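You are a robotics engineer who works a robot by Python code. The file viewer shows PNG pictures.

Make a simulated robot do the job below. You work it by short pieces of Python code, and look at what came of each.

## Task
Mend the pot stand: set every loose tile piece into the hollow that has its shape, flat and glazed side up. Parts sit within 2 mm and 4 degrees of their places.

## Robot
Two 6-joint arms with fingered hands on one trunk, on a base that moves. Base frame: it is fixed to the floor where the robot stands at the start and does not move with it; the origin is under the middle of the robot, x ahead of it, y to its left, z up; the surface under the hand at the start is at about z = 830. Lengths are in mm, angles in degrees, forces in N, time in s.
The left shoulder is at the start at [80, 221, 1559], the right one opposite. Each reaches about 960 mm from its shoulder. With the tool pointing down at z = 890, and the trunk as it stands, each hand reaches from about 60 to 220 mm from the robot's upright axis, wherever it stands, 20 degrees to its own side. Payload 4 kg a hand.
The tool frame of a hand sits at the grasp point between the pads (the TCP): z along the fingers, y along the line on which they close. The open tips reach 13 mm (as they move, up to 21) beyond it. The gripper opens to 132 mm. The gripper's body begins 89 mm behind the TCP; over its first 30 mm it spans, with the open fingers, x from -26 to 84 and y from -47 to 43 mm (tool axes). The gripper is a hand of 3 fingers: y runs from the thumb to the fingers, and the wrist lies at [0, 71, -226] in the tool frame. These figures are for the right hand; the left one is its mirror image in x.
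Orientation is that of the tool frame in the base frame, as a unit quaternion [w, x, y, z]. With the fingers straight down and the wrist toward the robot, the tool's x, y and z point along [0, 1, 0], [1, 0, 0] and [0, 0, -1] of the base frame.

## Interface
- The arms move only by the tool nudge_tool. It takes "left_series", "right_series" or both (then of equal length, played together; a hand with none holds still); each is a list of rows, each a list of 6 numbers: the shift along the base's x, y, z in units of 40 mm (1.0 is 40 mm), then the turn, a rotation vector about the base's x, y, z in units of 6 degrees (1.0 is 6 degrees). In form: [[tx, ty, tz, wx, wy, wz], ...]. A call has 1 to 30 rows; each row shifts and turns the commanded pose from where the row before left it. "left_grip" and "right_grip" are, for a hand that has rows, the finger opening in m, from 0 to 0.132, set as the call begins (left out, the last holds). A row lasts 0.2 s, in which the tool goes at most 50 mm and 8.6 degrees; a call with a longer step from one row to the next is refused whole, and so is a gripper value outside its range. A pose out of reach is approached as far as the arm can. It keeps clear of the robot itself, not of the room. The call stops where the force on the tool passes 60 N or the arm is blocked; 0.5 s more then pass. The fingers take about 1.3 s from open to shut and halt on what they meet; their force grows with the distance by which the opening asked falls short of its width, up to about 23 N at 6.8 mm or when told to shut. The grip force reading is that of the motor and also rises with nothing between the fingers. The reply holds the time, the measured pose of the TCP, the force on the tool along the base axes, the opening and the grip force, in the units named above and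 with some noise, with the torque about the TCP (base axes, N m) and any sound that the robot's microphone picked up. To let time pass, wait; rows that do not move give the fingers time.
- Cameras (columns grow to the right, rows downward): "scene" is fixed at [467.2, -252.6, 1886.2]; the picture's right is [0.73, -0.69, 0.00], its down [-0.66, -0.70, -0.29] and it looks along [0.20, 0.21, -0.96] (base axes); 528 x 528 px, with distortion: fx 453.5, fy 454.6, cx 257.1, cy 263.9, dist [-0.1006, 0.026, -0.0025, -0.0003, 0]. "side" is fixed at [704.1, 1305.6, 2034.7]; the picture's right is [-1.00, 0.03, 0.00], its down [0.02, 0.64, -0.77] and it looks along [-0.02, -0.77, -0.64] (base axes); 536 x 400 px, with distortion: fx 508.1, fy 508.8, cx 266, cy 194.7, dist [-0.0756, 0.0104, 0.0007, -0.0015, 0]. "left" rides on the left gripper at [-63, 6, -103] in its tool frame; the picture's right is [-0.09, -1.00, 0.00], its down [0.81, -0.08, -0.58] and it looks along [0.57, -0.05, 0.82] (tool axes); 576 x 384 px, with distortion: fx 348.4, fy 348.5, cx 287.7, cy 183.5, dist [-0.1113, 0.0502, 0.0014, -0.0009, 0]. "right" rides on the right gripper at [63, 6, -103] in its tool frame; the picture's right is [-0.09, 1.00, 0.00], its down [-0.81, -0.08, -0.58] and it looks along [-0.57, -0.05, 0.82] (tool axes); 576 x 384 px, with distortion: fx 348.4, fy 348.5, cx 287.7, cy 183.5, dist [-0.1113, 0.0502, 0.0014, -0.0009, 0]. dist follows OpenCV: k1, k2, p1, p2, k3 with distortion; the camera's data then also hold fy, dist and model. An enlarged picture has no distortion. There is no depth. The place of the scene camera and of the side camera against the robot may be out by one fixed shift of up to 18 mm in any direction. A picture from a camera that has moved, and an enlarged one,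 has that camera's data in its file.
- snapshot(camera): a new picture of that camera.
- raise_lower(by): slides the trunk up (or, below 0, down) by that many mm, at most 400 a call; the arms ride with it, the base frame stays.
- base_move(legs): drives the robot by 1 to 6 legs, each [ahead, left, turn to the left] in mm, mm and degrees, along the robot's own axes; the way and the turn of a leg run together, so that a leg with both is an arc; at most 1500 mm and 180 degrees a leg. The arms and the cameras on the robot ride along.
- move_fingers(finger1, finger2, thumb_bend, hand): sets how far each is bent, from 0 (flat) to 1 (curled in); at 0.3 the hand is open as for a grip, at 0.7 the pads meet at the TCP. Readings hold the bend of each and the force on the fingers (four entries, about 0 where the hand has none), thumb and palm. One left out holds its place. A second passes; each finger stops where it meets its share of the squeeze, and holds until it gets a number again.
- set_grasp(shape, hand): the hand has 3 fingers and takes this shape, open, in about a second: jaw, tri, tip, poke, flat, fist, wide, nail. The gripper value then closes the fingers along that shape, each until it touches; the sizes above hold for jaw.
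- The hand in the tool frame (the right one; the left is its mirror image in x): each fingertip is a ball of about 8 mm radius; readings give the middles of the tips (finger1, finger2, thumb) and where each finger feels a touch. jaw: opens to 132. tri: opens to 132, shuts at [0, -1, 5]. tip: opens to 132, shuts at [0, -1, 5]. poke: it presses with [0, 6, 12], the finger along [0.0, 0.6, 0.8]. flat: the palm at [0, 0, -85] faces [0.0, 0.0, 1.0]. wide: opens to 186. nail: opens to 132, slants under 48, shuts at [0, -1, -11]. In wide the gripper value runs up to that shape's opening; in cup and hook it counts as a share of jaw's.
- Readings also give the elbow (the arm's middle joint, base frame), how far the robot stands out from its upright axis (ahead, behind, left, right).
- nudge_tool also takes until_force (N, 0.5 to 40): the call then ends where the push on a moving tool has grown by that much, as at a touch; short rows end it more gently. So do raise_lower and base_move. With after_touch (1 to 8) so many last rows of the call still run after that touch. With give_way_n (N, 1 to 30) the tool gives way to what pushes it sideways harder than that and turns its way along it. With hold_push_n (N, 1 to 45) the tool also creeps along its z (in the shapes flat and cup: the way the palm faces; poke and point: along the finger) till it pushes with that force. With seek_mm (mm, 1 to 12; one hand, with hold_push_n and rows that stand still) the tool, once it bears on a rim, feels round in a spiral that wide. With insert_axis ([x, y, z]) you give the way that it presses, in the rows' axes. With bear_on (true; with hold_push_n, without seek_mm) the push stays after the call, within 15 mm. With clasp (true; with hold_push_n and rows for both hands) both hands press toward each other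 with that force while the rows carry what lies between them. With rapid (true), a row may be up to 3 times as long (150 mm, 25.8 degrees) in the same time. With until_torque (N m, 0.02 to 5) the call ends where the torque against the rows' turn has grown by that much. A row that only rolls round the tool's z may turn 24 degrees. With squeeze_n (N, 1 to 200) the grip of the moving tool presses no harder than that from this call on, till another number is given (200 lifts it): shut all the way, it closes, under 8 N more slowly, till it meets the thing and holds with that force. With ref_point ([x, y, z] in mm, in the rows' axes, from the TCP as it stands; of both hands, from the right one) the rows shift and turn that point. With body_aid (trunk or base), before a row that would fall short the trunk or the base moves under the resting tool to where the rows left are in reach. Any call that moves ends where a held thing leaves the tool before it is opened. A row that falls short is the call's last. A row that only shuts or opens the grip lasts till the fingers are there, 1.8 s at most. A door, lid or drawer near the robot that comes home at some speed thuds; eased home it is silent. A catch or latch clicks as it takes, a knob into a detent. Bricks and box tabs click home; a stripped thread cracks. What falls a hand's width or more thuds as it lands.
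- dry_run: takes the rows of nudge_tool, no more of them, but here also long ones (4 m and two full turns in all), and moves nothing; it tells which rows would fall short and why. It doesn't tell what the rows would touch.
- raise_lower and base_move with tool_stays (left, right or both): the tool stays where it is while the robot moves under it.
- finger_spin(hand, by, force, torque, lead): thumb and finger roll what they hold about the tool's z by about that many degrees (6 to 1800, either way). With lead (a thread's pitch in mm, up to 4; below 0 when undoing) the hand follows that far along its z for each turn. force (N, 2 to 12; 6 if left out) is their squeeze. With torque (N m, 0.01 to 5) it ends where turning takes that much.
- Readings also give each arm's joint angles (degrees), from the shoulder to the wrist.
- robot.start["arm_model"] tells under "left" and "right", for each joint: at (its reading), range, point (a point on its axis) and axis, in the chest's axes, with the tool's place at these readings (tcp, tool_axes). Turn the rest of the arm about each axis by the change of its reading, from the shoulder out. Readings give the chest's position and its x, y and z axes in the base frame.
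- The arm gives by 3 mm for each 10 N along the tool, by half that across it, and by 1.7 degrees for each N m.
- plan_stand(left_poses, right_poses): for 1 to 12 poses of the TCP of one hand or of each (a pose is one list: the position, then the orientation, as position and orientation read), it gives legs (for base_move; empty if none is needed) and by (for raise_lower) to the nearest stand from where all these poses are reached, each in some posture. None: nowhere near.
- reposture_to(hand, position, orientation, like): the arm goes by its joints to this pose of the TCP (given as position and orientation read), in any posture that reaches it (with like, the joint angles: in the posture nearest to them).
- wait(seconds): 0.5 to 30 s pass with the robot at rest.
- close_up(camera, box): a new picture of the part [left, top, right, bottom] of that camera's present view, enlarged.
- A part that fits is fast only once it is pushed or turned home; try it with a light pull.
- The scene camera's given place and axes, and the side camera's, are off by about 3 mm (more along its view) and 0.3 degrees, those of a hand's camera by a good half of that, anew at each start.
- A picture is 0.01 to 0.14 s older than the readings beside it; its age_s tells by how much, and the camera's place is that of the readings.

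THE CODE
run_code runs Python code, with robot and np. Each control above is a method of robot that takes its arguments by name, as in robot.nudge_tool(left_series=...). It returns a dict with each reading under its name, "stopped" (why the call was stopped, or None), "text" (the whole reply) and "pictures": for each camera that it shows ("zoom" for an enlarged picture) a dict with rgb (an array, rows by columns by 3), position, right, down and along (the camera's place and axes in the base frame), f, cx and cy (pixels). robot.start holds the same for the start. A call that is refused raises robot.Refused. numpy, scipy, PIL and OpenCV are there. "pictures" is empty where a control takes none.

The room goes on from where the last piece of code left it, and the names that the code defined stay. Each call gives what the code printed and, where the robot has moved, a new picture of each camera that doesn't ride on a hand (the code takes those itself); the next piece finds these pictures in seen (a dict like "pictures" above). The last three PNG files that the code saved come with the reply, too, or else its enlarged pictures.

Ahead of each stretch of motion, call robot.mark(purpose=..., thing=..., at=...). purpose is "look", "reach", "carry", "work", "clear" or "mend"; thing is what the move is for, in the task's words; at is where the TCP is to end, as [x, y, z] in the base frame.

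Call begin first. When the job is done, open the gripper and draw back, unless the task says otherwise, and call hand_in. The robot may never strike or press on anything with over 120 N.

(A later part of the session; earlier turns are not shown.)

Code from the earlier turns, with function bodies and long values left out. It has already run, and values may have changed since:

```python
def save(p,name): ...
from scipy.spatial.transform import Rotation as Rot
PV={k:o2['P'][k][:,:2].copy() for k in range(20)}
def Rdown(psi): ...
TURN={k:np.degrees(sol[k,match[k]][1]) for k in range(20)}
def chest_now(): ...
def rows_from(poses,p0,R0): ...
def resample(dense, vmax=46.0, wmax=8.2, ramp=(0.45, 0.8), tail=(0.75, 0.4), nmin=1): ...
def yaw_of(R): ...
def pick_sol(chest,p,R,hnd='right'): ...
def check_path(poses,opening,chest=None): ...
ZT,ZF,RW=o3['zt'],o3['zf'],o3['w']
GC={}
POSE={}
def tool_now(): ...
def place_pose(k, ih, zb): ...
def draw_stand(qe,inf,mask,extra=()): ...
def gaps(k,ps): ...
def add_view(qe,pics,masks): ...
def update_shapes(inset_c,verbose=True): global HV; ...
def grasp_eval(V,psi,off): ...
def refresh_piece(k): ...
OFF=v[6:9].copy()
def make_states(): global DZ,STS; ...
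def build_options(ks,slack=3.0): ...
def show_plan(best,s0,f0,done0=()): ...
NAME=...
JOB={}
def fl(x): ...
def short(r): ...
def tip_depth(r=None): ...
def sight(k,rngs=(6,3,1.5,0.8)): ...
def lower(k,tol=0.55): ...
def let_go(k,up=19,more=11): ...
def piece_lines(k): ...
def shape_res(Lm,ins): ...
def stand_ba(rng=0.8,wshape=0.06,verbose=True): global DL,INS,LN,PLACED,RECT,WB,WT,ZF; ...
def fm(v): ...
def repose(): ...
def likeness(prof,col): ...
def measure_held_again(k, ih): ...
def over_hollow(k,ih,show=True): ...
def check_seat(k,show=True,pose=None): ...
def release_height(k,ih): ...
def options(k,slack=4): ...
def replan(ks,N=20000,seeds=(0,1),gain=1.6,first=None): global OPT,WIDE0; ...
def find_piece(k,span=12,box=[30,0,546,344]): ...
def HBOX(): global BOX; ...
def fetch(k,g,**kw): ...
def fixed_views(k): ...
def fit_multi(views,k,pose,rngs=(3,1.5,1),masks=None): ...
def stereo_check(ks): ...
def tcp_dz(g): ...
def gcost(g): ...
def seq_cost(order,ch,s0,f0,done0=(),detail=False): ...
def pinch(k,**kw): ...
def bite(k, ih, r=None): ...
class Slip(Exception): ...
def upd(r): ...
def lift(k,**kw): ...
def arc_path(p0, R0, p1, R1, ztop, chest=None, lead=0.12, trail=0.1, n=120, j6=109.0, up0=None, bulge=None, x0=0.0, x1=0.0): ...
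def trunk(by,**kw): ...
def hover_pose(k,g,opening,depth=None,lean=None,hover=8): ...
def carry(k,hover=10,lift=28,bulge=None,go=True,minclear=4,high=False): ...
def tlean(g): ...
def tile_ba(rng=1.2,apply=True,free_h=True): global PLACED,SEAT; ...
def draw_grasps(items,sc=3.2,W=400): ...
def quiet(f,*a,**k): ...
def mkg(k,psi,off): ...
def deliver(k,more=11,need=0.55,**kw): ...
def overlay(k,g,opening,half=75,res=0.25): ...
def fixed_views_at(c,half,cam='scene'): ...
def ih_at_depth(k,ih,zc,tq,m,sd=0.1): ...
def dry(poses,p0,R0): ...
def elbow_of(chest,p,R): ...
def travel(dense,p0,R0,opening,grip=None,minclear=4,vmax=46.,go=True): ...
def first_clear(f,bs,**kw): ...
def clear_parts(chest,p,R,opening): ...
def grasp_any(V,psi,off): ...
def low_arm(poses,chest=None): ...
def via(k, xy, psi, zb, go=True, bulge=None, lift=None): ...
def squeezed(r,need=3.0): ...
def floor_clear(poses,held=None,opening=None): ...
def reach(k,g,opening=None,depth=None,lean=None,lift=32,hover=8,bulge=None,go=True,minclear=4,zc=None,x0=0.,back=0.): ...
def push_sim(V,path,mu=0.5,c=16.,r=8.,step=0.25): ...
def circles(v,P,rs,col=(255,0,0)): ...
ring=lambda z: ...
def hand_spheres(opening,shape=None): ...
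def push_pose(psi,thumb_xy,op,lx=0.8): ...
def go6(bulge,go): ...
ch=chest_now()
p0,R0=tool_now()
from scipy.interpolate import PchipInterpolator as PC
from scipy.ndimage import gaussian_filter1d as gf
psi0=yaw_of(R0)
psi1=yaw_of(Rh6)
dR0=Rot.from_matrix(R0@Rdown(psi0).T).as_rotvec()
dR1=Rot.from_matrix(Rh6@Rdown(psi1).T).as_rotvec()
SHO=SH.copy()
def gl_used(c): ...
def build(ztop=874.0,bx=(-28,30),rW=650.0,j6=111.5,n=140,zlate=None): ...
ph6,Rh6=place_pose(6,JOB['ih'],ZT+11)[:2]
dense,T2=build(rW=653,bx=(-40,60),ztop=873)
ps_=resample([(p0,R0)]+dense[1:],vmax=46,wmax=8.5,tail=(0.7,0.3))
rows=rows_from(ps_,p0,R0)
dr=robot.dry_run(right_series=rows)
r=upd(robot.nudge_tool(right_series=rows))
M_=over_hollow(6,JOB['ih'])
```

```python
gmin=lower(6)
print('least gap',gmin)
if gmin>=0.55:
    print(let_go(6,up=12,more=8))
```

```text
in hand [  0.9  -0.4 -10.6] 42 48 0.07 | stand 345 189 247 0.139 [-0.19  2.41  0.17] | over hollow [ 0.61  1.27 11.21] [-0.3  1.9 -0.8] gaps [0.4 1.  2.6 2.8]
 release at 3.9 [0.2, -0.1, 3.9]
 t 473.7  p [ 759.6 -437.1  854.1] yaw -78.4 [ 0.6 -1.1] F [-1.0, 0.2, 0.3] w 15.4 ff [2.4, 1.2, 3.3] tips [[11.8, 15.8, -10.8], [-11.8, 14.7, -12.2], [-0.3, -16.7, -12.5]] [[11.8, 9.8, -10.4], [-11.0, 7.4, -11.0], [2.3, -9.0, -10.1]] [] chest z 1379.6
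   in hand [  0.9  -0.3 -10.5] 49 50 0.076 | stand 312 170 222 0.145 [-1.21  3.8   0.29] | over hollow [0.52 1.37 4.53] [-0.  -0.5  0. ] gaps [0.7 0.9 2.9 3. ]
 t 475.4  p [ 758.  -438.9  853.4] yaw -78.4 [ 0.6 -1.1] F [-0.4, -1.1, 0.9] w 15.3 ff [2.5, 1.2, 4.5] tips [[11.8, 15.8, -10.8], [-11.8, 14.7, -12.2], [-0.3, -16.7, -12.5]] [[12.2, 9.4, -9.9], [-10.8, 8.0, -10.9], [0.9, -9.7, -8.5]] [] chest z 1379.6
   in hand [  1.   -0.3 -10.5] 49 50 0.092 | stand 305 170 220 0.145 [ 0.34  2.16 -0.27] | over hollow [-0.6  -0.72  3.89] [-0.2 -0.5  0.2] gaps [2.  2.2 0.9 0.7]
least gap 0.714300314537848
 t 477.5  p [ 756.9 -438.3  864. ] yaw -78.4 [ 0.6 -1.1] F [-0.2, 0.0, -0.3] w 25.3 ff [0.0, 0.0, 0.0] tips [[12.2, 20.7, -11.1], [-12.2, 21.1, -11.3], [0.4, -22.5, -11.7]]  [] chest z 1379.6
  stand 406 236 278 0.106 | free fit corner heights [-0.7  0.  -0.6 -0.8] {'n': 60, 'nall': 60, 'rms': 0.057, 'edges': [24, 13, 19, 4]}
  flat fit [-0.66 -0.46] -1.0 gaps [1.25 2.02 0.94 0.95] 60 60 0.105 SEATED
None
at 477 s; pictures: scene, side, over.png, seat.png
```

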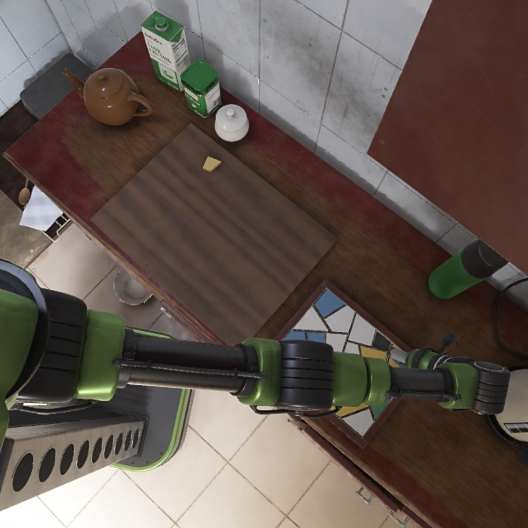

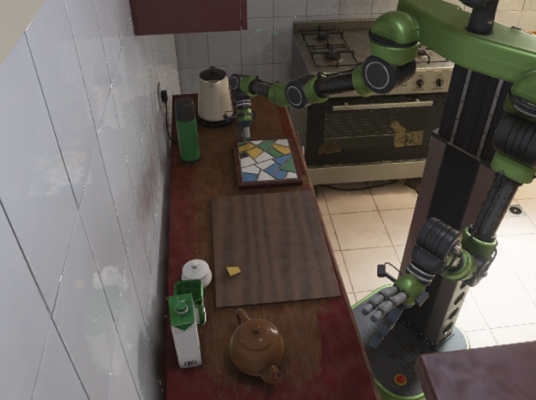

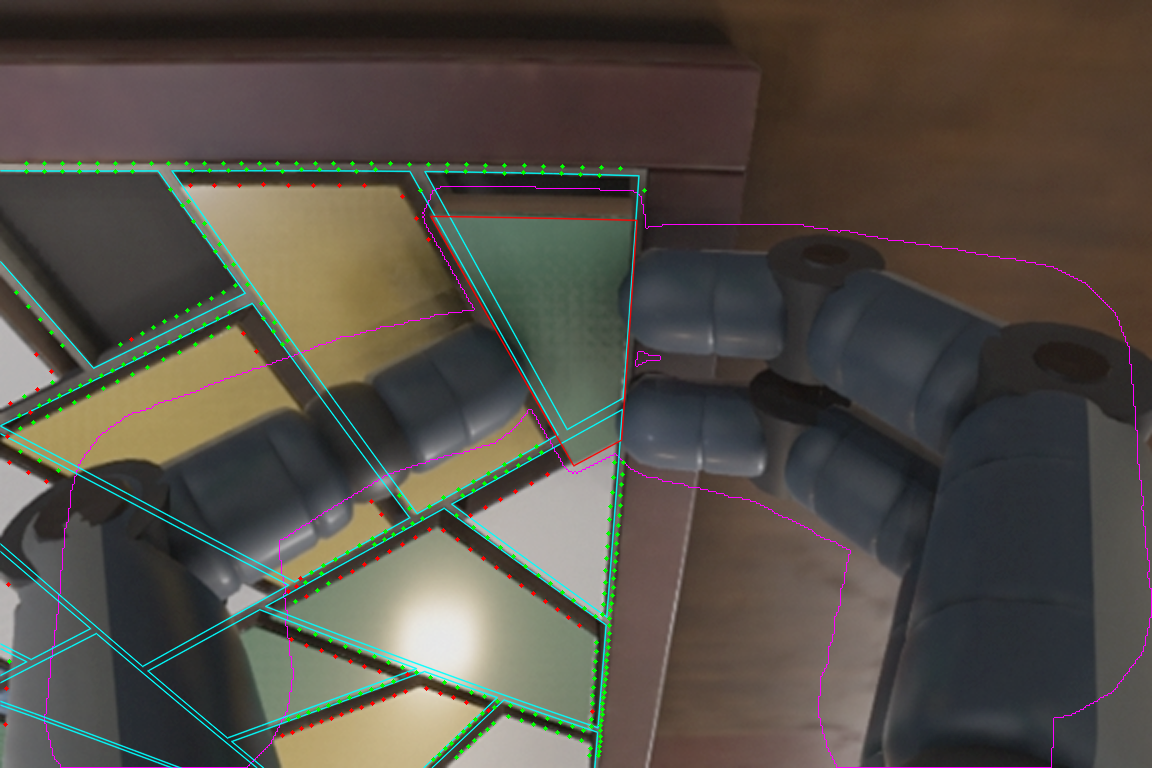

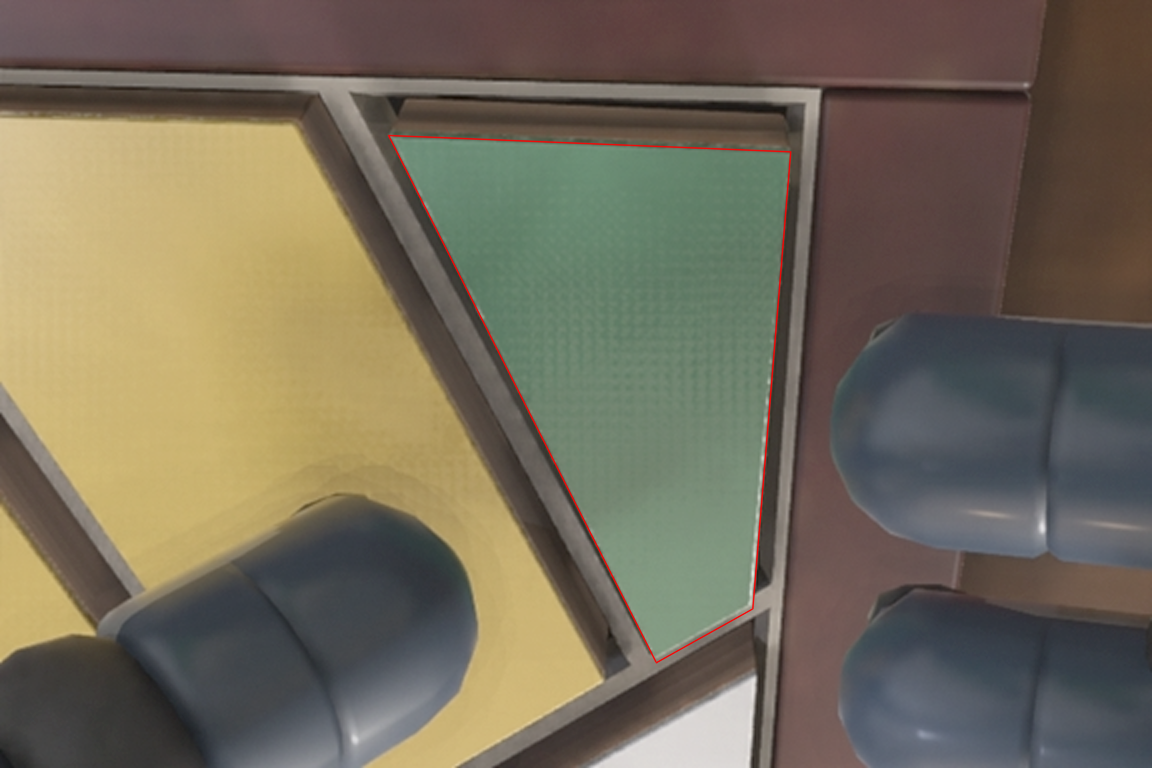

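```python
print(NAME[1], np.round(POSE[1][0],1), np.round(PV[1],1), np.round(GC[1],1), TURN[1])
options(1)
print(tool_now()[0], chest_now()[0])
```

```text
small yellow tile piece [784.4 249.  846.3] [[792.8 270. ]
 [807.1 235.2]
 [769.9 234.8]
 [761.3 254.4]] [ 760.9 -354.1] 94.5765105285148
#0 S psi 78 off -2.0 t13 f9 w27 dy0.0 mg7 c5.8 cl16 phi 42->-148 A 1438-1438 1258-1588 B 1453-1498 1258-1528 [0, 14]
#1 S psi 80 off -3.0 t11 f11 w27 dy1.5 mg7 c5.9 cl17 phi 44->-145 A 1438-1453 1258-1588 B 1438-1498 1258-1513 [0, 14]
#2 S psi 84 off -4.0 t7 f15 w27 dy2.2 mg7 c7.2 cl20 phi 48->-141 A 1423-1453 1258-1588 B 1438-1498 1258-1513 [0, 14]
#3 F psi -76 off -1.0 t12 f13 w30 dy5.7 mg6 c7.5 cl18 phi -100->49 A 1258-1528 1438-1468 B 1273-1558 1363-1378 [14]
#4 S psi 88 off -5.0 t3 f19 w27 dy2.9 mg6 c8.7 cl24 phi 51->-137 A 1423-1453 1258-1573 B 1423-1498 1258-1513 [0, 14]
#5 F psi -72 off -2.0 t8 f17 w29 dy7.5 mg5 c9.0 cl18 phi -96->53 A 1258-1528 1423-1468 B 1288-1543 1348-1378 [14]
#6 F psi 104 off 5.0 t13 f12 w28 dy-5.3 mg5 c9.0 cl34 phi 66->-119 A 1378-1483 1258-1558 B 1363-1528 1258-1483 [14]
#7 F psi 102 off 6.0 t11 f14 w28 dy-6.2 mg5 c9.2 cl35 phi 64->-121 A 1393-1483 1258-1558 B 1378-1528 1258-1483 [14]
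[ 758.34504341 -439.63358932  864.71543034] [ 130.2  100.5 1379.6]
at 477 s; pictures: none, as the robot has not moved
```

```python
ch=chest_now()
for ps_,of_ in ((-76,-1),(-78,-1),(-80,-1),(-80,0),(-82,0),(-84,0),(-84,1),(-86,1)):
    g=mkg(1,ps_,of_)
g1=mkg(1,-80,0)
pg,Rg,_=hover_pose(1,g1,42,-1.2,None)
print('pick',np.round(pg,1))
for zc in (1430,1440,1450,1460,1470,1480):
    c2=(np.r_[ch[0][:2],zc],ch[1])
    s_='%d pick %s |'%(zc,np.round(pick_sol(c2,pg+OFF,Rg)[0]))
    for yw in (6,11,16):
        for z_ in (853,872):
            q,m=pick_sol(c2,np.r_[GC[1],z_],Rdown(yw))
            s_+=' %s'%('none' if q is None else '%d/%d'%(q[2],q[4]))
        s_+=' ;'
    print(s_)
c2=(np.r_[ch[0][:2],1455],ch[1])
print(clear_parts(c2,pg+OFF,Rg,42))
for ps_ in (22,):
    for of_ in (-2,0,2):
        g=mkg(1,ps_,of_)
    pg2,Rg2,_=hover_pose(1,g,46,-1.2,None)
    for zc in (1440,1460,1480,1500,1520):
        c3=(np.r_[ch[0][:2],zc],ch[1]); q,m=pick_sol(c3,pg2+OFF,Rg2)
        print(zc,None if q is None else (np.round(q),clear_parts(c3,pg2+OFF,Rg2,46)[1][:2]))
```

```text
grasp -76 -1 [-13. -13. -12.] w 29.8 dy 5.7 margin 6.1
grasp -78 -1 [-11. -11. -14.] w 29.8 dy 4.8 margin 5.6
grasp -80 -1 [ -9.  -9. -16.] w 29.9 dy 4.0 margin 4.9
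grasp -80 0 [ -9.  -9. -16.] w 30.4 dy 4.0 margin 6.0
grasp -82 0 [ -7.  -7. -18.] w 30.5 dy 3.1 margin 5.3
grasp -84 0 [ -5.  -5. -20.] w 30.8 dy 2.3 margin 4.5
grasp -84 1 [ -5.  -5. -20.] w 31.2 dy 2.3 margin 5.5
grasp -86 1 [ -3.  -3. -22.] w 31.5 dy 1.4 margin 4.8
grasp -80 0 [ -9.  -9. -16.] w 30.4 dy 4.0 margin 6.0
pick [784.1 250.3 836.1]
1430 pick [ 11.  23.  67.  39. -81. 101.] | 43/-113 48/-117 ; 45/-112 50/-115 ; 47/-111 52/-114 ;
1440 pick [ 11.  23.  65.  39. -80. 100.] | 40/-111 45/-115 ; 42/-110 47/-114 ; 44/-109 49/-112 ;
1450 pick [ 11.  24.  63.  39. -78.  99.] | 36/-109 43/-113 ; 38/-108 45/-112 ; 41/-107 47/-110 ;
1460 pick [ 11.  24.  60.  40. -77.  97.] | 32/-106 39/-111 ; 34/-105 41/-110 ; 37/-104 44/-108 ;
1470 pick [ 11.  24.  58.  40. -75.  96.] | 26/-103 36/-108 ; 30/-102 38/-108 ; 33/-102 40/-106 ;
1480 pick [ 11.  25.  55.  40. -74.  95.] | 13/-96 31/-106 ; 23/-99 34/-105 ; 27/-99 37/-104 ;
(array([ 11.,  24.,  62.,  40., -77.,  98.]), [(2, (72, 6, -110, 17), 14.9, 'other'), (3, (45, 3, -108, 9), 23.5, 'other'), (0, (0, -15, -110, 35), 29.2, 'other'), (1, (0, 12, -110, 33), 33.7, 'other')])
grasp 22 -2 [ 0.  0. -2.] w 34.6 dy -0.1 margin 6.0
grasp 22 0 [ 0.  0. -2.] w 34.7 dy -0.1 margin 4.3
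grasp 22 2 [ 0.  0. -2.] w 34.7 dy -0.1 margin 2.3
1440 (array([   5.,   51.,   15.,    6., -106.,    8.]), [(14, (-12, 64, -47, 14), -20.3, 'other'), (10, (12, 64, -47, 14), -15.4, 'other')])
1460 None
1480 None
1500 None
1520 None
at 477 s; pictures: none, as the robot has not moved
```

```python
g1=mkg(1,-80,0)
robot.mark(purpose='reach',thing=NAME[1],at=fl(pg+OFF))
trunk(82)
for b in (None,(20,0),(-20,0),(-40,0)):
    try:
        print(b); reach(1,g1,44,None,bulge=b,go=False)
    except AssertionError as e: print('no',str(e)[:200])
```

```text
grasp -80 0 [ -9.  -9. -16.] w 30.4 dy 4.0 margin 6.0
 t 479.0  p [ 755.7 -439.   946.4] yaw -78.4 [ 0.6 -1.1] F [1.4, -0.3, 0.4] w 25.3 ff [0.0, 0.0, 0.0] tips [[12.2, 20.7, -11.1], [-12.2, 21.1, -11.3], [0.4, -22.5, -11.7]]  [] chest z 1462.2
None
 path {'n': 21, 'unreach': 0, 'margins': array([ 24.,  75.,  37., 122.,  -1.,  66.]), 'clear': np.float64(31.9), 'tilt': np.float64(21.8)} heights [91, 88, 85, 84, 85, 86, 87, 88, 90, 91, 98, 98, 98, 99, 99, 99, 96, 85, 52, 21, 7]
no path not good
(20, 0)
 path {'n': 21, 'unreach': 0, 'margins': array([ 24.,  77.,  37., 122.,  -1.,  66.]), 'clear': np.float64(31.9), 'tilt': np.float64(21.5)} heights [91, 88, 85, 84, 85, 86, 87, 89, 90, 91, 98, 98, 99, 99, 99, 99, 96, 85, 52, 21, 7]
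no path not good
(-20, 0)
 path {'n': 21, 'unreach': 0, 'margins': array([ 24.,  72.,  37., 121.,  -1.,  66.]), 'clear': np.float64(31.9), 'tilt': np.float64(22.4)} heights [91, 88, 85, 84, 84, 86, 87, 88, 89, 91, 98, 98, 98, 99, 99, 99, 96, 85, 52, 21, 7]
no path not good
(-40, 0)
 path {'n': 21, 'unreach': 0, 'margins': array([ 24.,  69.,  37., 121.,  -1.,  66.]), 'clear': np.float64(31.9), 'tilt': np.float64(23.0)} heights [91, 88, 85, 84, 84, 85, 87, 88, 89, 91, 97, 97, 98, 99, 99, 99, 96, 85, 52, 21, 7]
no path not good
at 479 s; pictures: scene, side
```

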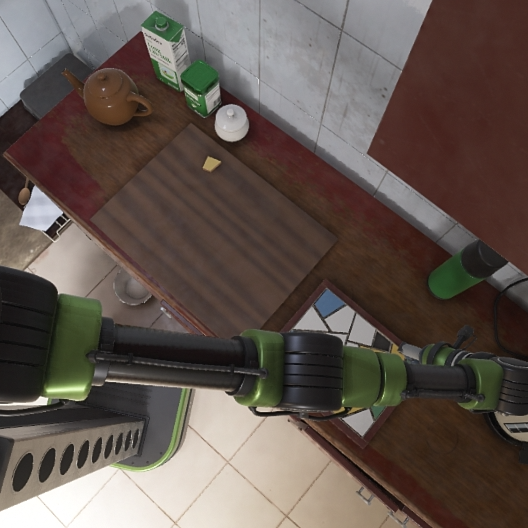

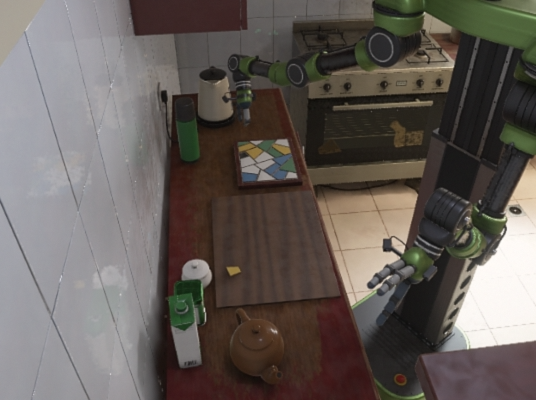

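```python
ch=chest_now(); p0,R0=tool_now(); SHO=ch[0]+ch[1]@np.array([80.,-221.,0.])
ph=pg+OFF+np.array([0,0,17.0])
Rd=Rot.from_matrix(Rg@R0.T).as_rotvec()
def path_to_p1(bo,tw,n=100):
    S=np.linspace(0,1,n)
    zF=PC([0,0.12,0.3,0.85,0.96,1],[p0[2],p0[2]-32,885,876,ph[2]+10,ph[2]])
    out_=[]
    for s in S:
        f_=min(1,s/0.985); f_=1-(1-f_)**1.15
        xy=(p0+(ph-p0)*f_)[:2]+np.array([bo,0])*np.sin(np.pi*f_**0.7)
        R=Rot.from_rotvec([0,0,np.radians(tw)*np.sin(np.pi*s**0.5)**2]).as_matrix()@Rot.from_rotvec(Rd*s).as_matrix()@R0
        out_.append((np.r_[xy,float(zF(s))],R))
    return out_
for bo,tw in ((0,0),(30,0),(50,0),(70,0),(40,-10),(60,-10)):
    dn=path_to_p1(bo,tw)
    print(bo,tw,[ (lambda q: None if q is None else '%d/%d'%(q[2],q[4]))(pick_sol(ch,p,R)[0]) for p,R in dn[:60:4]], check_path(dn[::2],44)['clear'])
```

```text
0 0 ['26/-113', '39/-117', '47/-118', '54/-119', '59/-119', '63/-118', '67/-117', '70/-116', '73/-115', '76/-114', '78/-112', '80/-110', '81/-108', '82/-106', '82/-104'] 34.8
30 0 ['26/-113', '34/-115', '41/-115', '47/-116', '52/-115', '55/-115', '59/-114', '62/-113', '66/-112', '68/-111', '71/-110', '73/-108', '75/-107', '76/-105', '77/-103'] 34.8
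50 0 ['26/-113', '30/-112', '36/-113', '41/-113', '46/-113', '49/-112', '53/-111', '56/-111', '60/-110', '63/-109', '66/-108', '68/-107', '70/-105', '72/-104', '73/-102'] 34.8
70 0 ['26/-113', '24/-110', '29/-110', '34/-110', '38/-110', '42/-109', '46/-108', '50/-108', '53/-107', '57/-107', '60/-106', '63/-105', '65/-104', '67/-102', '69/-101'] 34.8
40 -10 ['26/-113', '34/-113', '42/-113', '48/-112', '52/-111', '56/-110', '60/-109', '63/-107', '66/-107', '69/-106', '71/-105', '73/-104', '74/-102', '76/-101', '76/-100'] 34.8
60 -10 ['26/-113', '30/-111', '37/-111', '42/-110', '47/-109', '50/-107', '54/-106', '57/-105', '60/-104', '63/-104', '66/-103', '68/-102', '70/-101', '71/-100', '73/-99'] 34.8
at 479 s; pictures: none, as the robot has not moved
```

```python
hover_pose(1,g1,44,-1.2,None)
JOB.clear(); JOB.update(k=1,opening=44,lean=None)
dn=path_to_p1(62,0)
travel(dn,p0,R0,44,grip=44,go=False)
robot.mark(purpose='reach',thing=NAME[1],at=fl(pg+OFF))
travel(dn,p0,R0,44,grip=44)
print(sight(1))
```

```text
path {'n': 18, 'unreach': 0, 'margins': array([ 26.,  70.,  23., 124.,   3.,  72.]), 'clear': np.float64(31.9), 'tilt': np.float64(1.3)} heights [86, 75, 63, 52, 48, 40, 37, 35, 35, 34, 34, 33, 32, 31, 30, 25, 16, 7]
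 path {'n': 18, 'unreach': 0, 'margins': array([ 26.,  70.,  23., 124.,   3.,  72.]), 'clear': np.float64(31.9), 'tilt': np.float64(1.3)} heights [86, 75, 63, 52, 48, 40, 37, 35, 35, 34, 34, 33, 32, 31, 30, 25, 16, 7]
 t 483.9  p [785.5 251.4 854.6] yaw -79.8 [ 0.  -0.2] F [-0.1, 0.2, 1.3] w 43.1 ff [0.0, 0.0, 0.0] tips [[12.1, 30.3, -10.9], [-11.4, 30.0, -10.2], [-0.5, -30.4, -11.6]]  [] chest z 1461.6
 piece moved by [ 1.3  0.3 -1.6] -0.1 {'n': 76, 'nall': 76, 'rms': 0.073, 'edges': [34, 17, 9, 16]}
True
at 484 s; pictures: scene, side, sight.png
```

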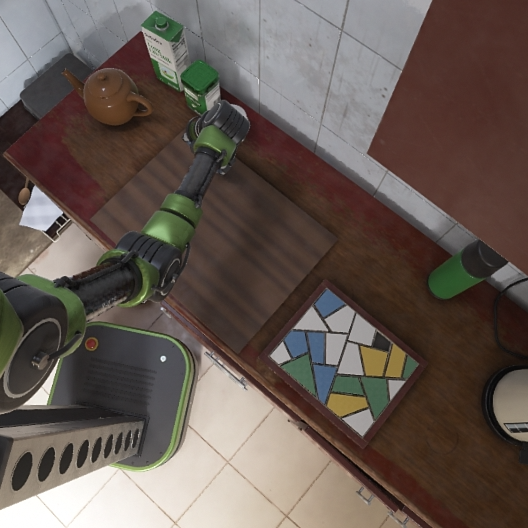

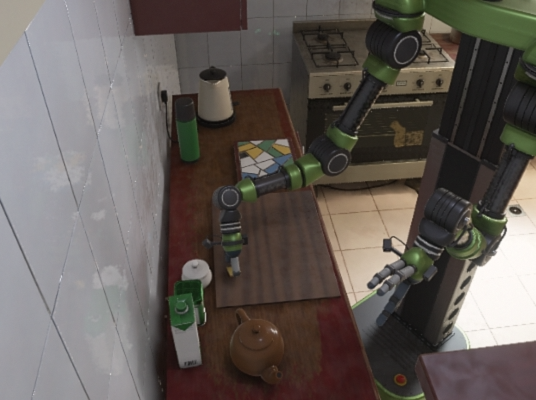

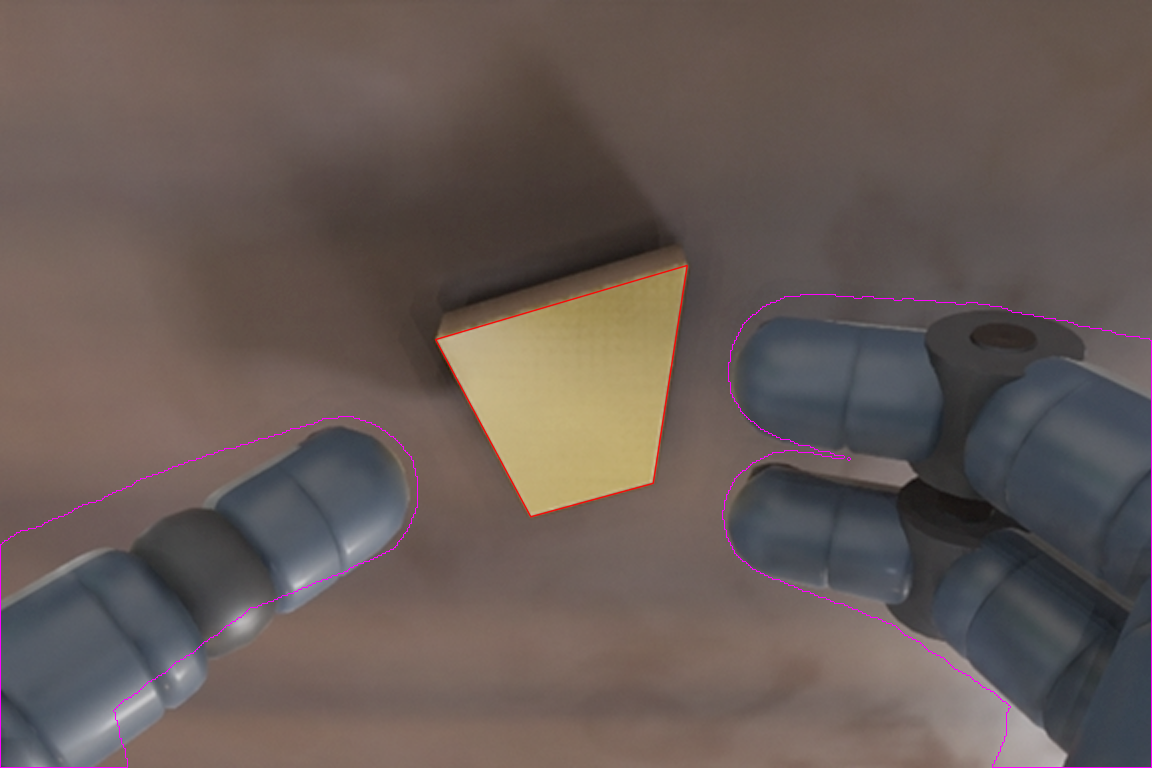

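```python
print(pinch(1,shift=tuple(Rg[:,1]*0.5),push=3))
print(bite(1,JOB['ih']))
```

```text
down [ -1.   -0.1 -19. ]
 t 486.1 STOP stopped in row 9 (right hand): the force on the tool changed by as muc p [785.7 250.2 837.1] yaw -80.2 [-0.4  0.2] F [-0.3, 0.9, 0.8] w 43.8 ff [0.0, 0.0, 0.3] tips [[12.1, 30.3, -10.9], [-11.4, 30.0, -10.2], [-0.5, -30.4, -11.6]]  [] chest z 1461.5
 t 487.6  p [787.1 249.9 837.3] yaw -80.2 [-0.4  0.2] F [-0.7, 1.4, 2.8] w 27.7 ff [3.2, 1.4, 6.4] tips [[12.0, 21.4, -10.9], [-11.7, 19.3, -10.8], [0.5, -23.9, -12.9]] [[12.1, 15.8, -10.9], [-10.7, 13.2, -10.6], [2.3, -16.3, -8.9]] [] chest z 1461.6
grasp point in tool [-0.89 -1.58 -9.94] turn [ 0.8  -0.18 -0.89]
   {'n': 53, 'nall': 53, 'rms': 0.066, 'edges': [34, 2, 9, 8]} grip force 4.7
True
[1.2 1.  2.8]
at 488 s; pictures: scene, side, held.png
```

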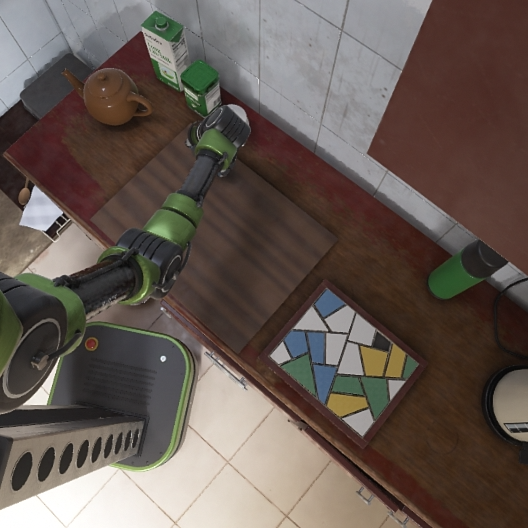

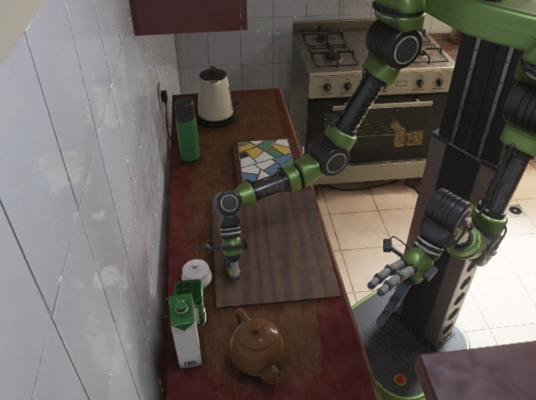

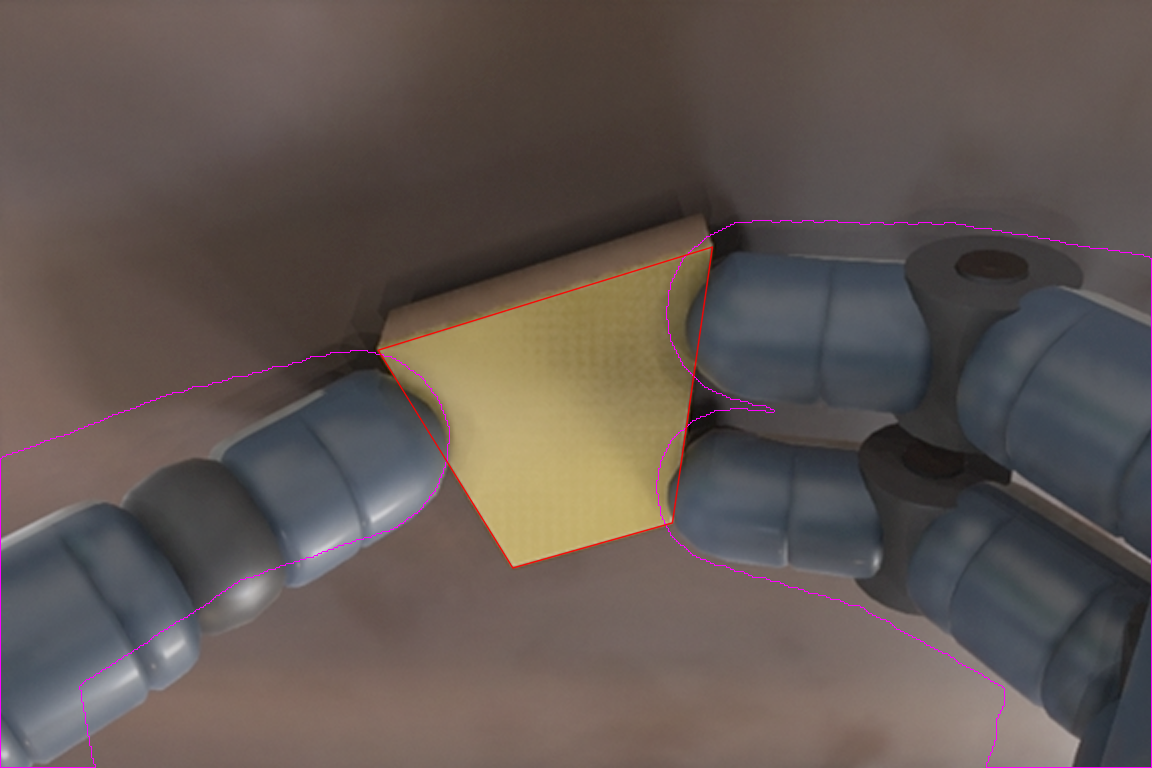

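```python
ok=lift(1,dz=12); print(ok)
ch=chest_now(); p0,R0=tool_now(); SHO=ch[0]+ch[1]@np.array([80.,-221.,0.])
ph1,Rh1=place_pose(1,JOB['ih'],ZT+11)[:2]
print(ph1,yaw_of(Rh1),pick_sol(ch,ph1,Rh1))
for b in (None,(40,0),(70,0),(90,0)):
    try:
        print(b); carry(1,hover=11,lift=22,bulge=b,go=False)
    except AssertionError as e: print('no',str(e)[:200])
```

```text
bite at the pinch [1.2 1.  2.8]
 t 488.6  p [785.8 249.2 846.7] yaw -80.4 [-0.2  0.1] F [0.4, -0.6, 0.1] w 26.4 ff [2.9, 1.7, 4.3] tips [[12.0, 21.4, -10.9], [-11.7, 19.3, -10.8], [0.5, -23.1, -11.3]] [[12.1, 16.3, -9.6], [-11.2, 13.6, -11.6], [2.3, -16.3, -9.0]] [] chest z 1461.5
grasp point in tool [-0.72 -1.49 -9.42] turn [ 0.25 -1.92 -0.89]
   {'n': 54, 'nall': 54, 'rms': 0.035, 'edges': [34, 3, 9, 8]}
 bite [2.  1.1 1.9]
True
[ 760.85637933 -353.02897263  860.96741217] 13.686773131790895 (array([  66.96437343,   41.44129363,   34.40653788,  -26.80997011,
       -105.61713357,  -45.97796257]), array([ 40.03562657,  82.55870637,  32.40653788, 137.19002989,
         9.38286643, 126.02203743]))
None
 path {'n': 19, 'unreach': 0, 'margins': array([ 40.,  71.,  32., 124.,   6.,  72.]), 'clear': np.float64(41.7), 'tilt': np.float64(29.1)} heights [16, 23, 25, 25, 25, 22, 20, 18, 17, 15, 13, 7, 8, 9, 10, 12, 13, 14, 7]
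(40, 0)
 path {'n': 19, 'unreach': 0, 'margins': array([ 40.,  78.,  32., 124.,   6.,  72.]), 'clear': np.float64(41.4), 'tilt': np.float64(27.4)} heights [15, 23, 25, 25, 25, 23, 21, 19, 17, 16, 13, 8, 9, 9, 11, 12, 14, 14, 7]
(70, 0)
 path {'n': 19, 'unreach': 0, 'margins': array([ 40.,  82.,  32., 124.,   6.,  72.]), 'clear': np.float64(40.0), 'tilt': np.float64(25.7)} heights [15, 22, 25, 25, 25, 25, 22, 21, 19, 17, 16, 16, 16, 10, 11, 13, 14, 14, 7]
(90, 0)
 path {'n': 19, 'unreach': 0, 'margins': array([ 40.,  82.,  32., 124.,   5.,  72.]), 'clear': np.float64(36.1), 'tilt': np.float64(24.1)} heights [15, 22, 24, 25, 25, 25, 25, 22, 20, 18, 17, 16, 17, 10, 11, 13, 15, 14, 7]
at 489 s; pictures: scene, side, held.png
```

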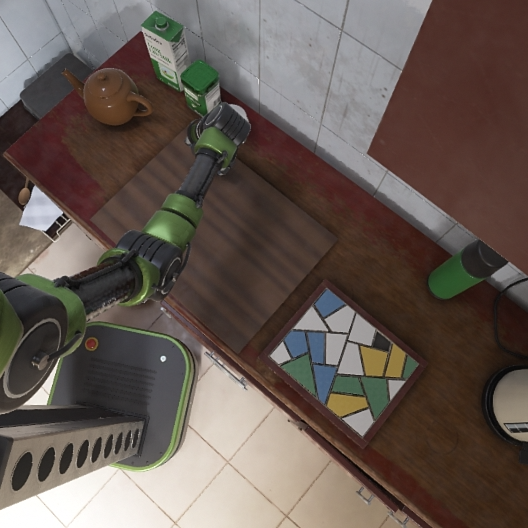

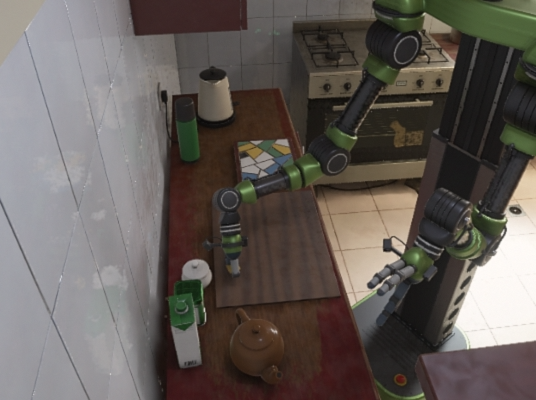

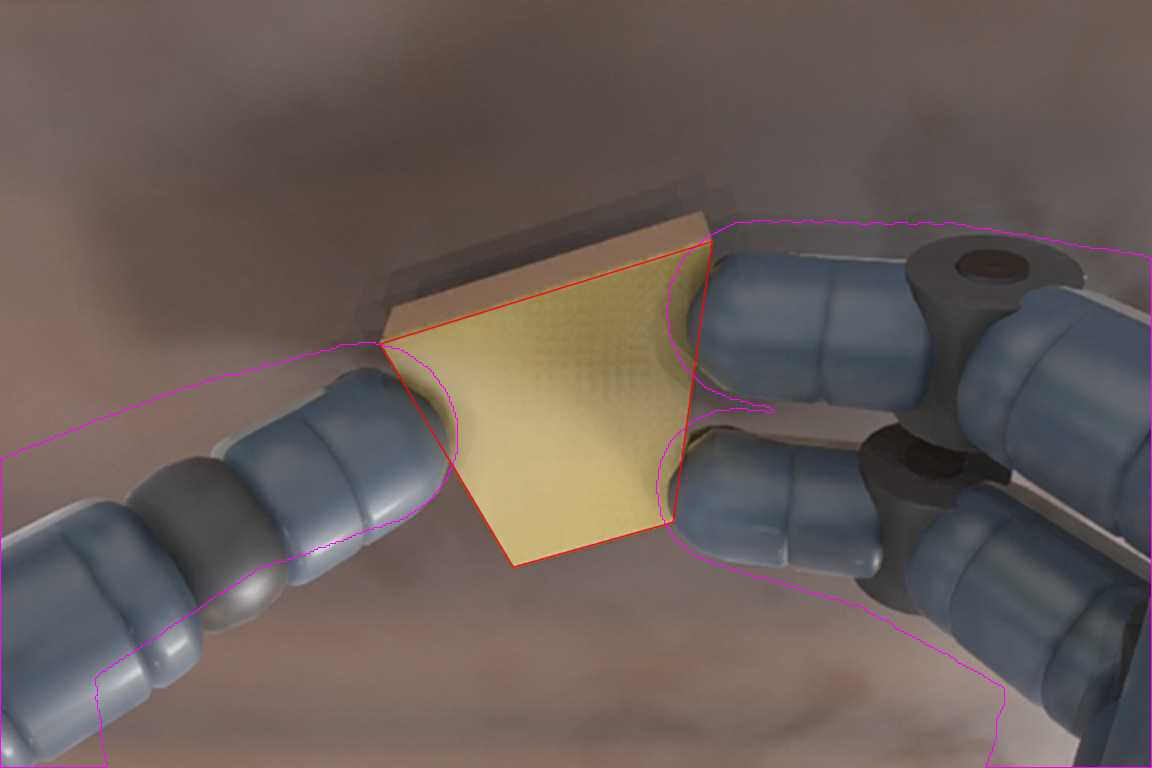

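```python
psi0=yaw_of(R0); psi1=yaw_of(Rh1)
dR0=Rot.from_matrix(R0@Rdown(psi0).T).as_rotvec(); dR1=Rot.from_matrix(Rh1@Rdown(psi1).T).as_rotvec()
def polar(p): 
    v=(p-SHO)[:2]; return np.degrees(np.arctan2(v[1],v[0])),np.linalg.norm(v)
a0,r0_=polar(p0); a1,r1_=polar(ph1); print(a0,r0_,a1,r1_)
def build1(ztop=872.0,j6=111.5,n=120,dr=0.0):
    S=np.linspace(0,1,n)
    zF=PC([0,0.05,0.15,0.5,0.88,0.96,1],[p0[2],p0[2]+11,864,ztop-2,ztop,ph1[2]+7,ph1[2]])
    def pose(s,t):
        u=np.clip((s-0.015)/0.975,0,1); u=0.7*u+0.3*(3*u*u-2*u**3)
        a=np.radians(a0+(a1-a0)*u); rr=r0_+(r1_-r0_)*u+dr*np.sin(np.pi*u)
        xy=SHO[:2]+rr*np.array([np.cos(a),np.sin(a)])
        Ru=Rot.from_rotvec(dR0*(1-u)+dR1*u).as_matrix()@Rdown(psi0+(psi1-psi0)*u)
        w=xy+(Ru@np.array([0,71,-226.]))[:2]; uu=w-SHO[:2]; uu/=np.linalg.norm(uu); ax=np.array([-uu[1],uu[0],0])
        R=Rot.from_rotvec(-ax*np.radians(t)).as_matrix()@Ru
        return np.r_[w-(R@np.array([0,71,-226.]))[:2],float(zF(s))],R
    T=[]
    for s in S:
        for t in np.arange(0,25,0.5):
            q,m=pick_sol(ch,*pose(s,t))
            if q is not None and abs(q[4])<=j6: break
        T.append(t)
    T2=gf(np.array(T),4,mode='nearest')*1.15
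    return [pose(s,t) for s,t in zip(S,T2)],T2
for dr_ in (0,5,10):
    dense,T2=build1(dr=dr_)
    print(dr_,T2.max(),[ (lambda q: None if q is None else '%d/%d'%(q[2],q[4]))(pick_sol(ch,p,R)[0]) for p,R in dense[::8]])
    try: travel(dense,p0,R0,27,vmax=42,go=False)
    except AssertionError as e: print('no',str(e)[:300])
```

```text
30.91770650312328 540.4967055938946 -36.48944327459393 545.0225000213902
0 0.0 ['61/-77', '62/-83', '59/-88', '55/-94', '50/-99', '45/-104', '39/-108', '33/-110', '27/-111', '21/-110', '18/-109', '21/-110', '26/-111', '31/-110', '34/-108']
 path {'n': 18, 'unreach': 0, 'margins': array([ 40.,  74.,  17., 124.,   4.,  75.]), 'clear': np.float64(32.7), 'tilt': np.float64(1.9)} heights [8, 14, 16, 18, 19, 20, 21, 21, 22, 22, 23, 23, 24, 18, 18, 16, 12, 6]
5 4.40030769866527 ['61/-77', '62/-83', '59/-88', '54/-94', '49/-99', '43/-103', '36/-106', '29/-108', '20/-107', '14/-104', '14/-103', '16/-106', '23/-109', '30/-110', '34/-108']
 path {'n': 18, 'unreach': 0, 'margins': array([ 40.,  71.,  12., 124.,   5.,  75.]), 'clear': np.float64(31.6), 'tilt': np.float64(3.9)} heights [8, 14, 16, 18, 19, 20, 21, 22, 22, 23, 23, 22, 23, 24, 18, 16, 12, 6]
10 24.921201503588204 ['61/-77', '62/-83', '58/-88', '53/-93', '48/-98', '41/-102', '33/-105', '24/-105', '17/-100', None, None, '17/-100', '20/-107', '28/-109', '33/-108']
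 path {'n': 20, 'unreach': 2, 'margins': array([ 40.,  71.,  14., 124.,   6.,  76.]), 'clear': np.float64(30.3), 'tilt': np.float64(16.5)} heights [8, 14, 17, 18, 19, 20, 21, 22, 22, 20, 25, 23, 23, 18, 21, 23, 17, 16, 12, 6]
no path not good
at 489 s; pictures: scene, side
```

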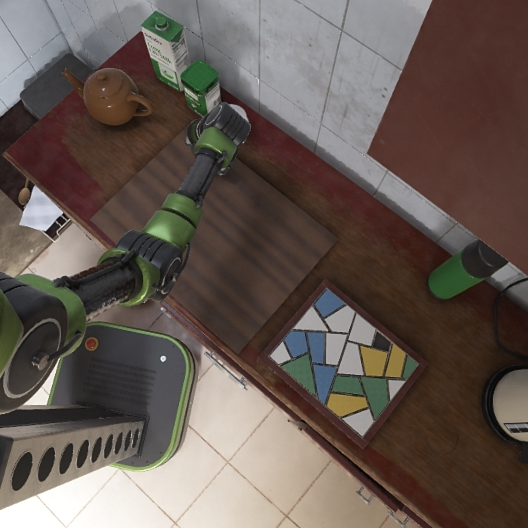

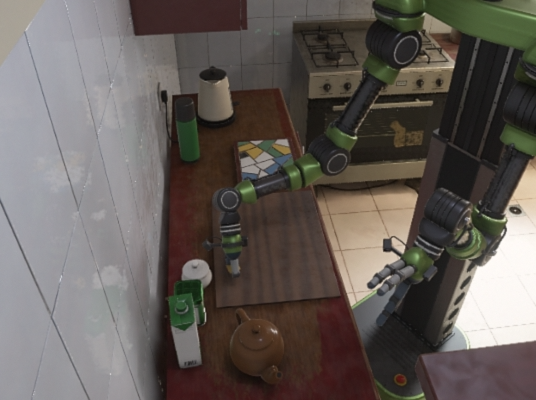

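```python
dense,T2=build1(dr=-3)
robot.mark(purpose='carry',thing=NAME[1],at=fl(place_pose(1,JOB['ih'],release_height(1,JOB['ih'])[0])[0]))
travel(dense,p0,R0,27,vmax=42)
gmin=lower(1)
print('least gap',gmin)
if gmin>=0.55:
    let_go(1,up=19,more=8)
```

```text
path {'n': 18, 'unreach': 0, 'margins': array([ 40.,  76.,  23., 124.,   4.,  75.]), 'clear': np.float64(33.3), 'tilt': np.float64(2.0)} heights [8, 14, 16, 18, 19, 20, 21, 22, 22, 23, 23, 23, 24, 17, 17, 16, 12, 6]
 t 493.4  p [ 762.2 -350.6  862.3] yaw 13.8 [1.8 0.5] F [0.3, 1.0, 0.2] w 26.4 ff [3.3, 0.9, 4.0] tips [[12.2, 21.5, -12.2], [-11.7, 19.3, -10.8], [-0.1, -21.8, -11.8]] [[11.8, 16.3, -9.9], [-10.8, 13.8, -10.5], [1.9, -15.3, -10.0]] [] chest z 1461.4
   in hand [-0.7 -1.5 -8.7] 44 44 0.034 | stand 213 88 206 0.133 [-0.05  0.7   0.91] | over hollow [ 0.45  4.65 11.66] [1.5 0.4 0.1] gaps [-2.5  0.8  5.8  4.5]
 release at 3.3 [-0.6, -0.6, 3.3]
 t 494.3  p [ 762.  -356.2  855. ] yaw 13.6 [ 0.9 -0.1] F [-1.0, 0.0, -1.1] w 26.4 ff [3.3, 0.8, 4.1] tips [[12.2, 21.5, -12.2], [-11.7, 19.3, -10.8], [-0.1, -21.8, -11.8]] [[11.8, 15.7, -10.4], [-11.3, 12.9, -10.5], [2.8, -15.7, -10.0]] [] chest z 1461.5
   in hand [-0.7 -1.4 -8.6] 51 51 0.048 | stand 193 73 192 0.151 [-2.13  1.45  0.32] | over hollow [-0.73 -1.22  3.8 ] [ 1.3 -0.2  0.1] gaps [2.2 2.4 1.1 0.5]
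 t 495.1  p [ 763.  -355.3  854.7] yaw 13.6 [ 0.9 -0.1] F [-1.0, -0.5, -0.5] w 26.4 ff [3.4, 0.9, 4.0] tips [[12.2, 21.5, -12.2], [-11.7, 19.3, -10.8], [-0.1, -21.8, -11.8]] [[11.4, 16.9, -10.6], [-10.8, 12.6, -10.2], [1.9, -15.3, -10.4]] [] chest z 1461.5
   in hand [-0.7 -1.5 -8.6] 45 45 0.039 | stand 198 69 195 0.136 [-1.21  1.85  0.76] | over hollow [-0.94 -0.05  3.46] [ 1.2 -0.3  0.1] gaps [1.1 2.5 2.2 0.9]
least gap 0.9101419258502143
 t 497.2  p [ 759.8 -356.2  873. ] yaw 13.6 [ 0.9 -0.1] F [-0.3, -0.2, -0.8] w 37.0 ff [0.1, 0.0, 0.1] tips [[11.8, 26.4, -10.7], [-12.4, 25.1, -11.3], [-0.3, -28.0, -12.1]]  [] chest z 1461.5
  stand 240 113 218 0.141 | free fit corner heights [-0.9 -1.1 -1.3 -1.2] {'n': 59, 'nall': 59, 'rms': 0.023, 'edges': [17, 17, 9, 16]}
  flat fit [-0.32 -0.2 ] 0.61 gaps [1.46 1.83 1.47 1.09] 50 59 0.119 CHECK
at 497 s; pictures: scene, side, over.png, seat.png
```

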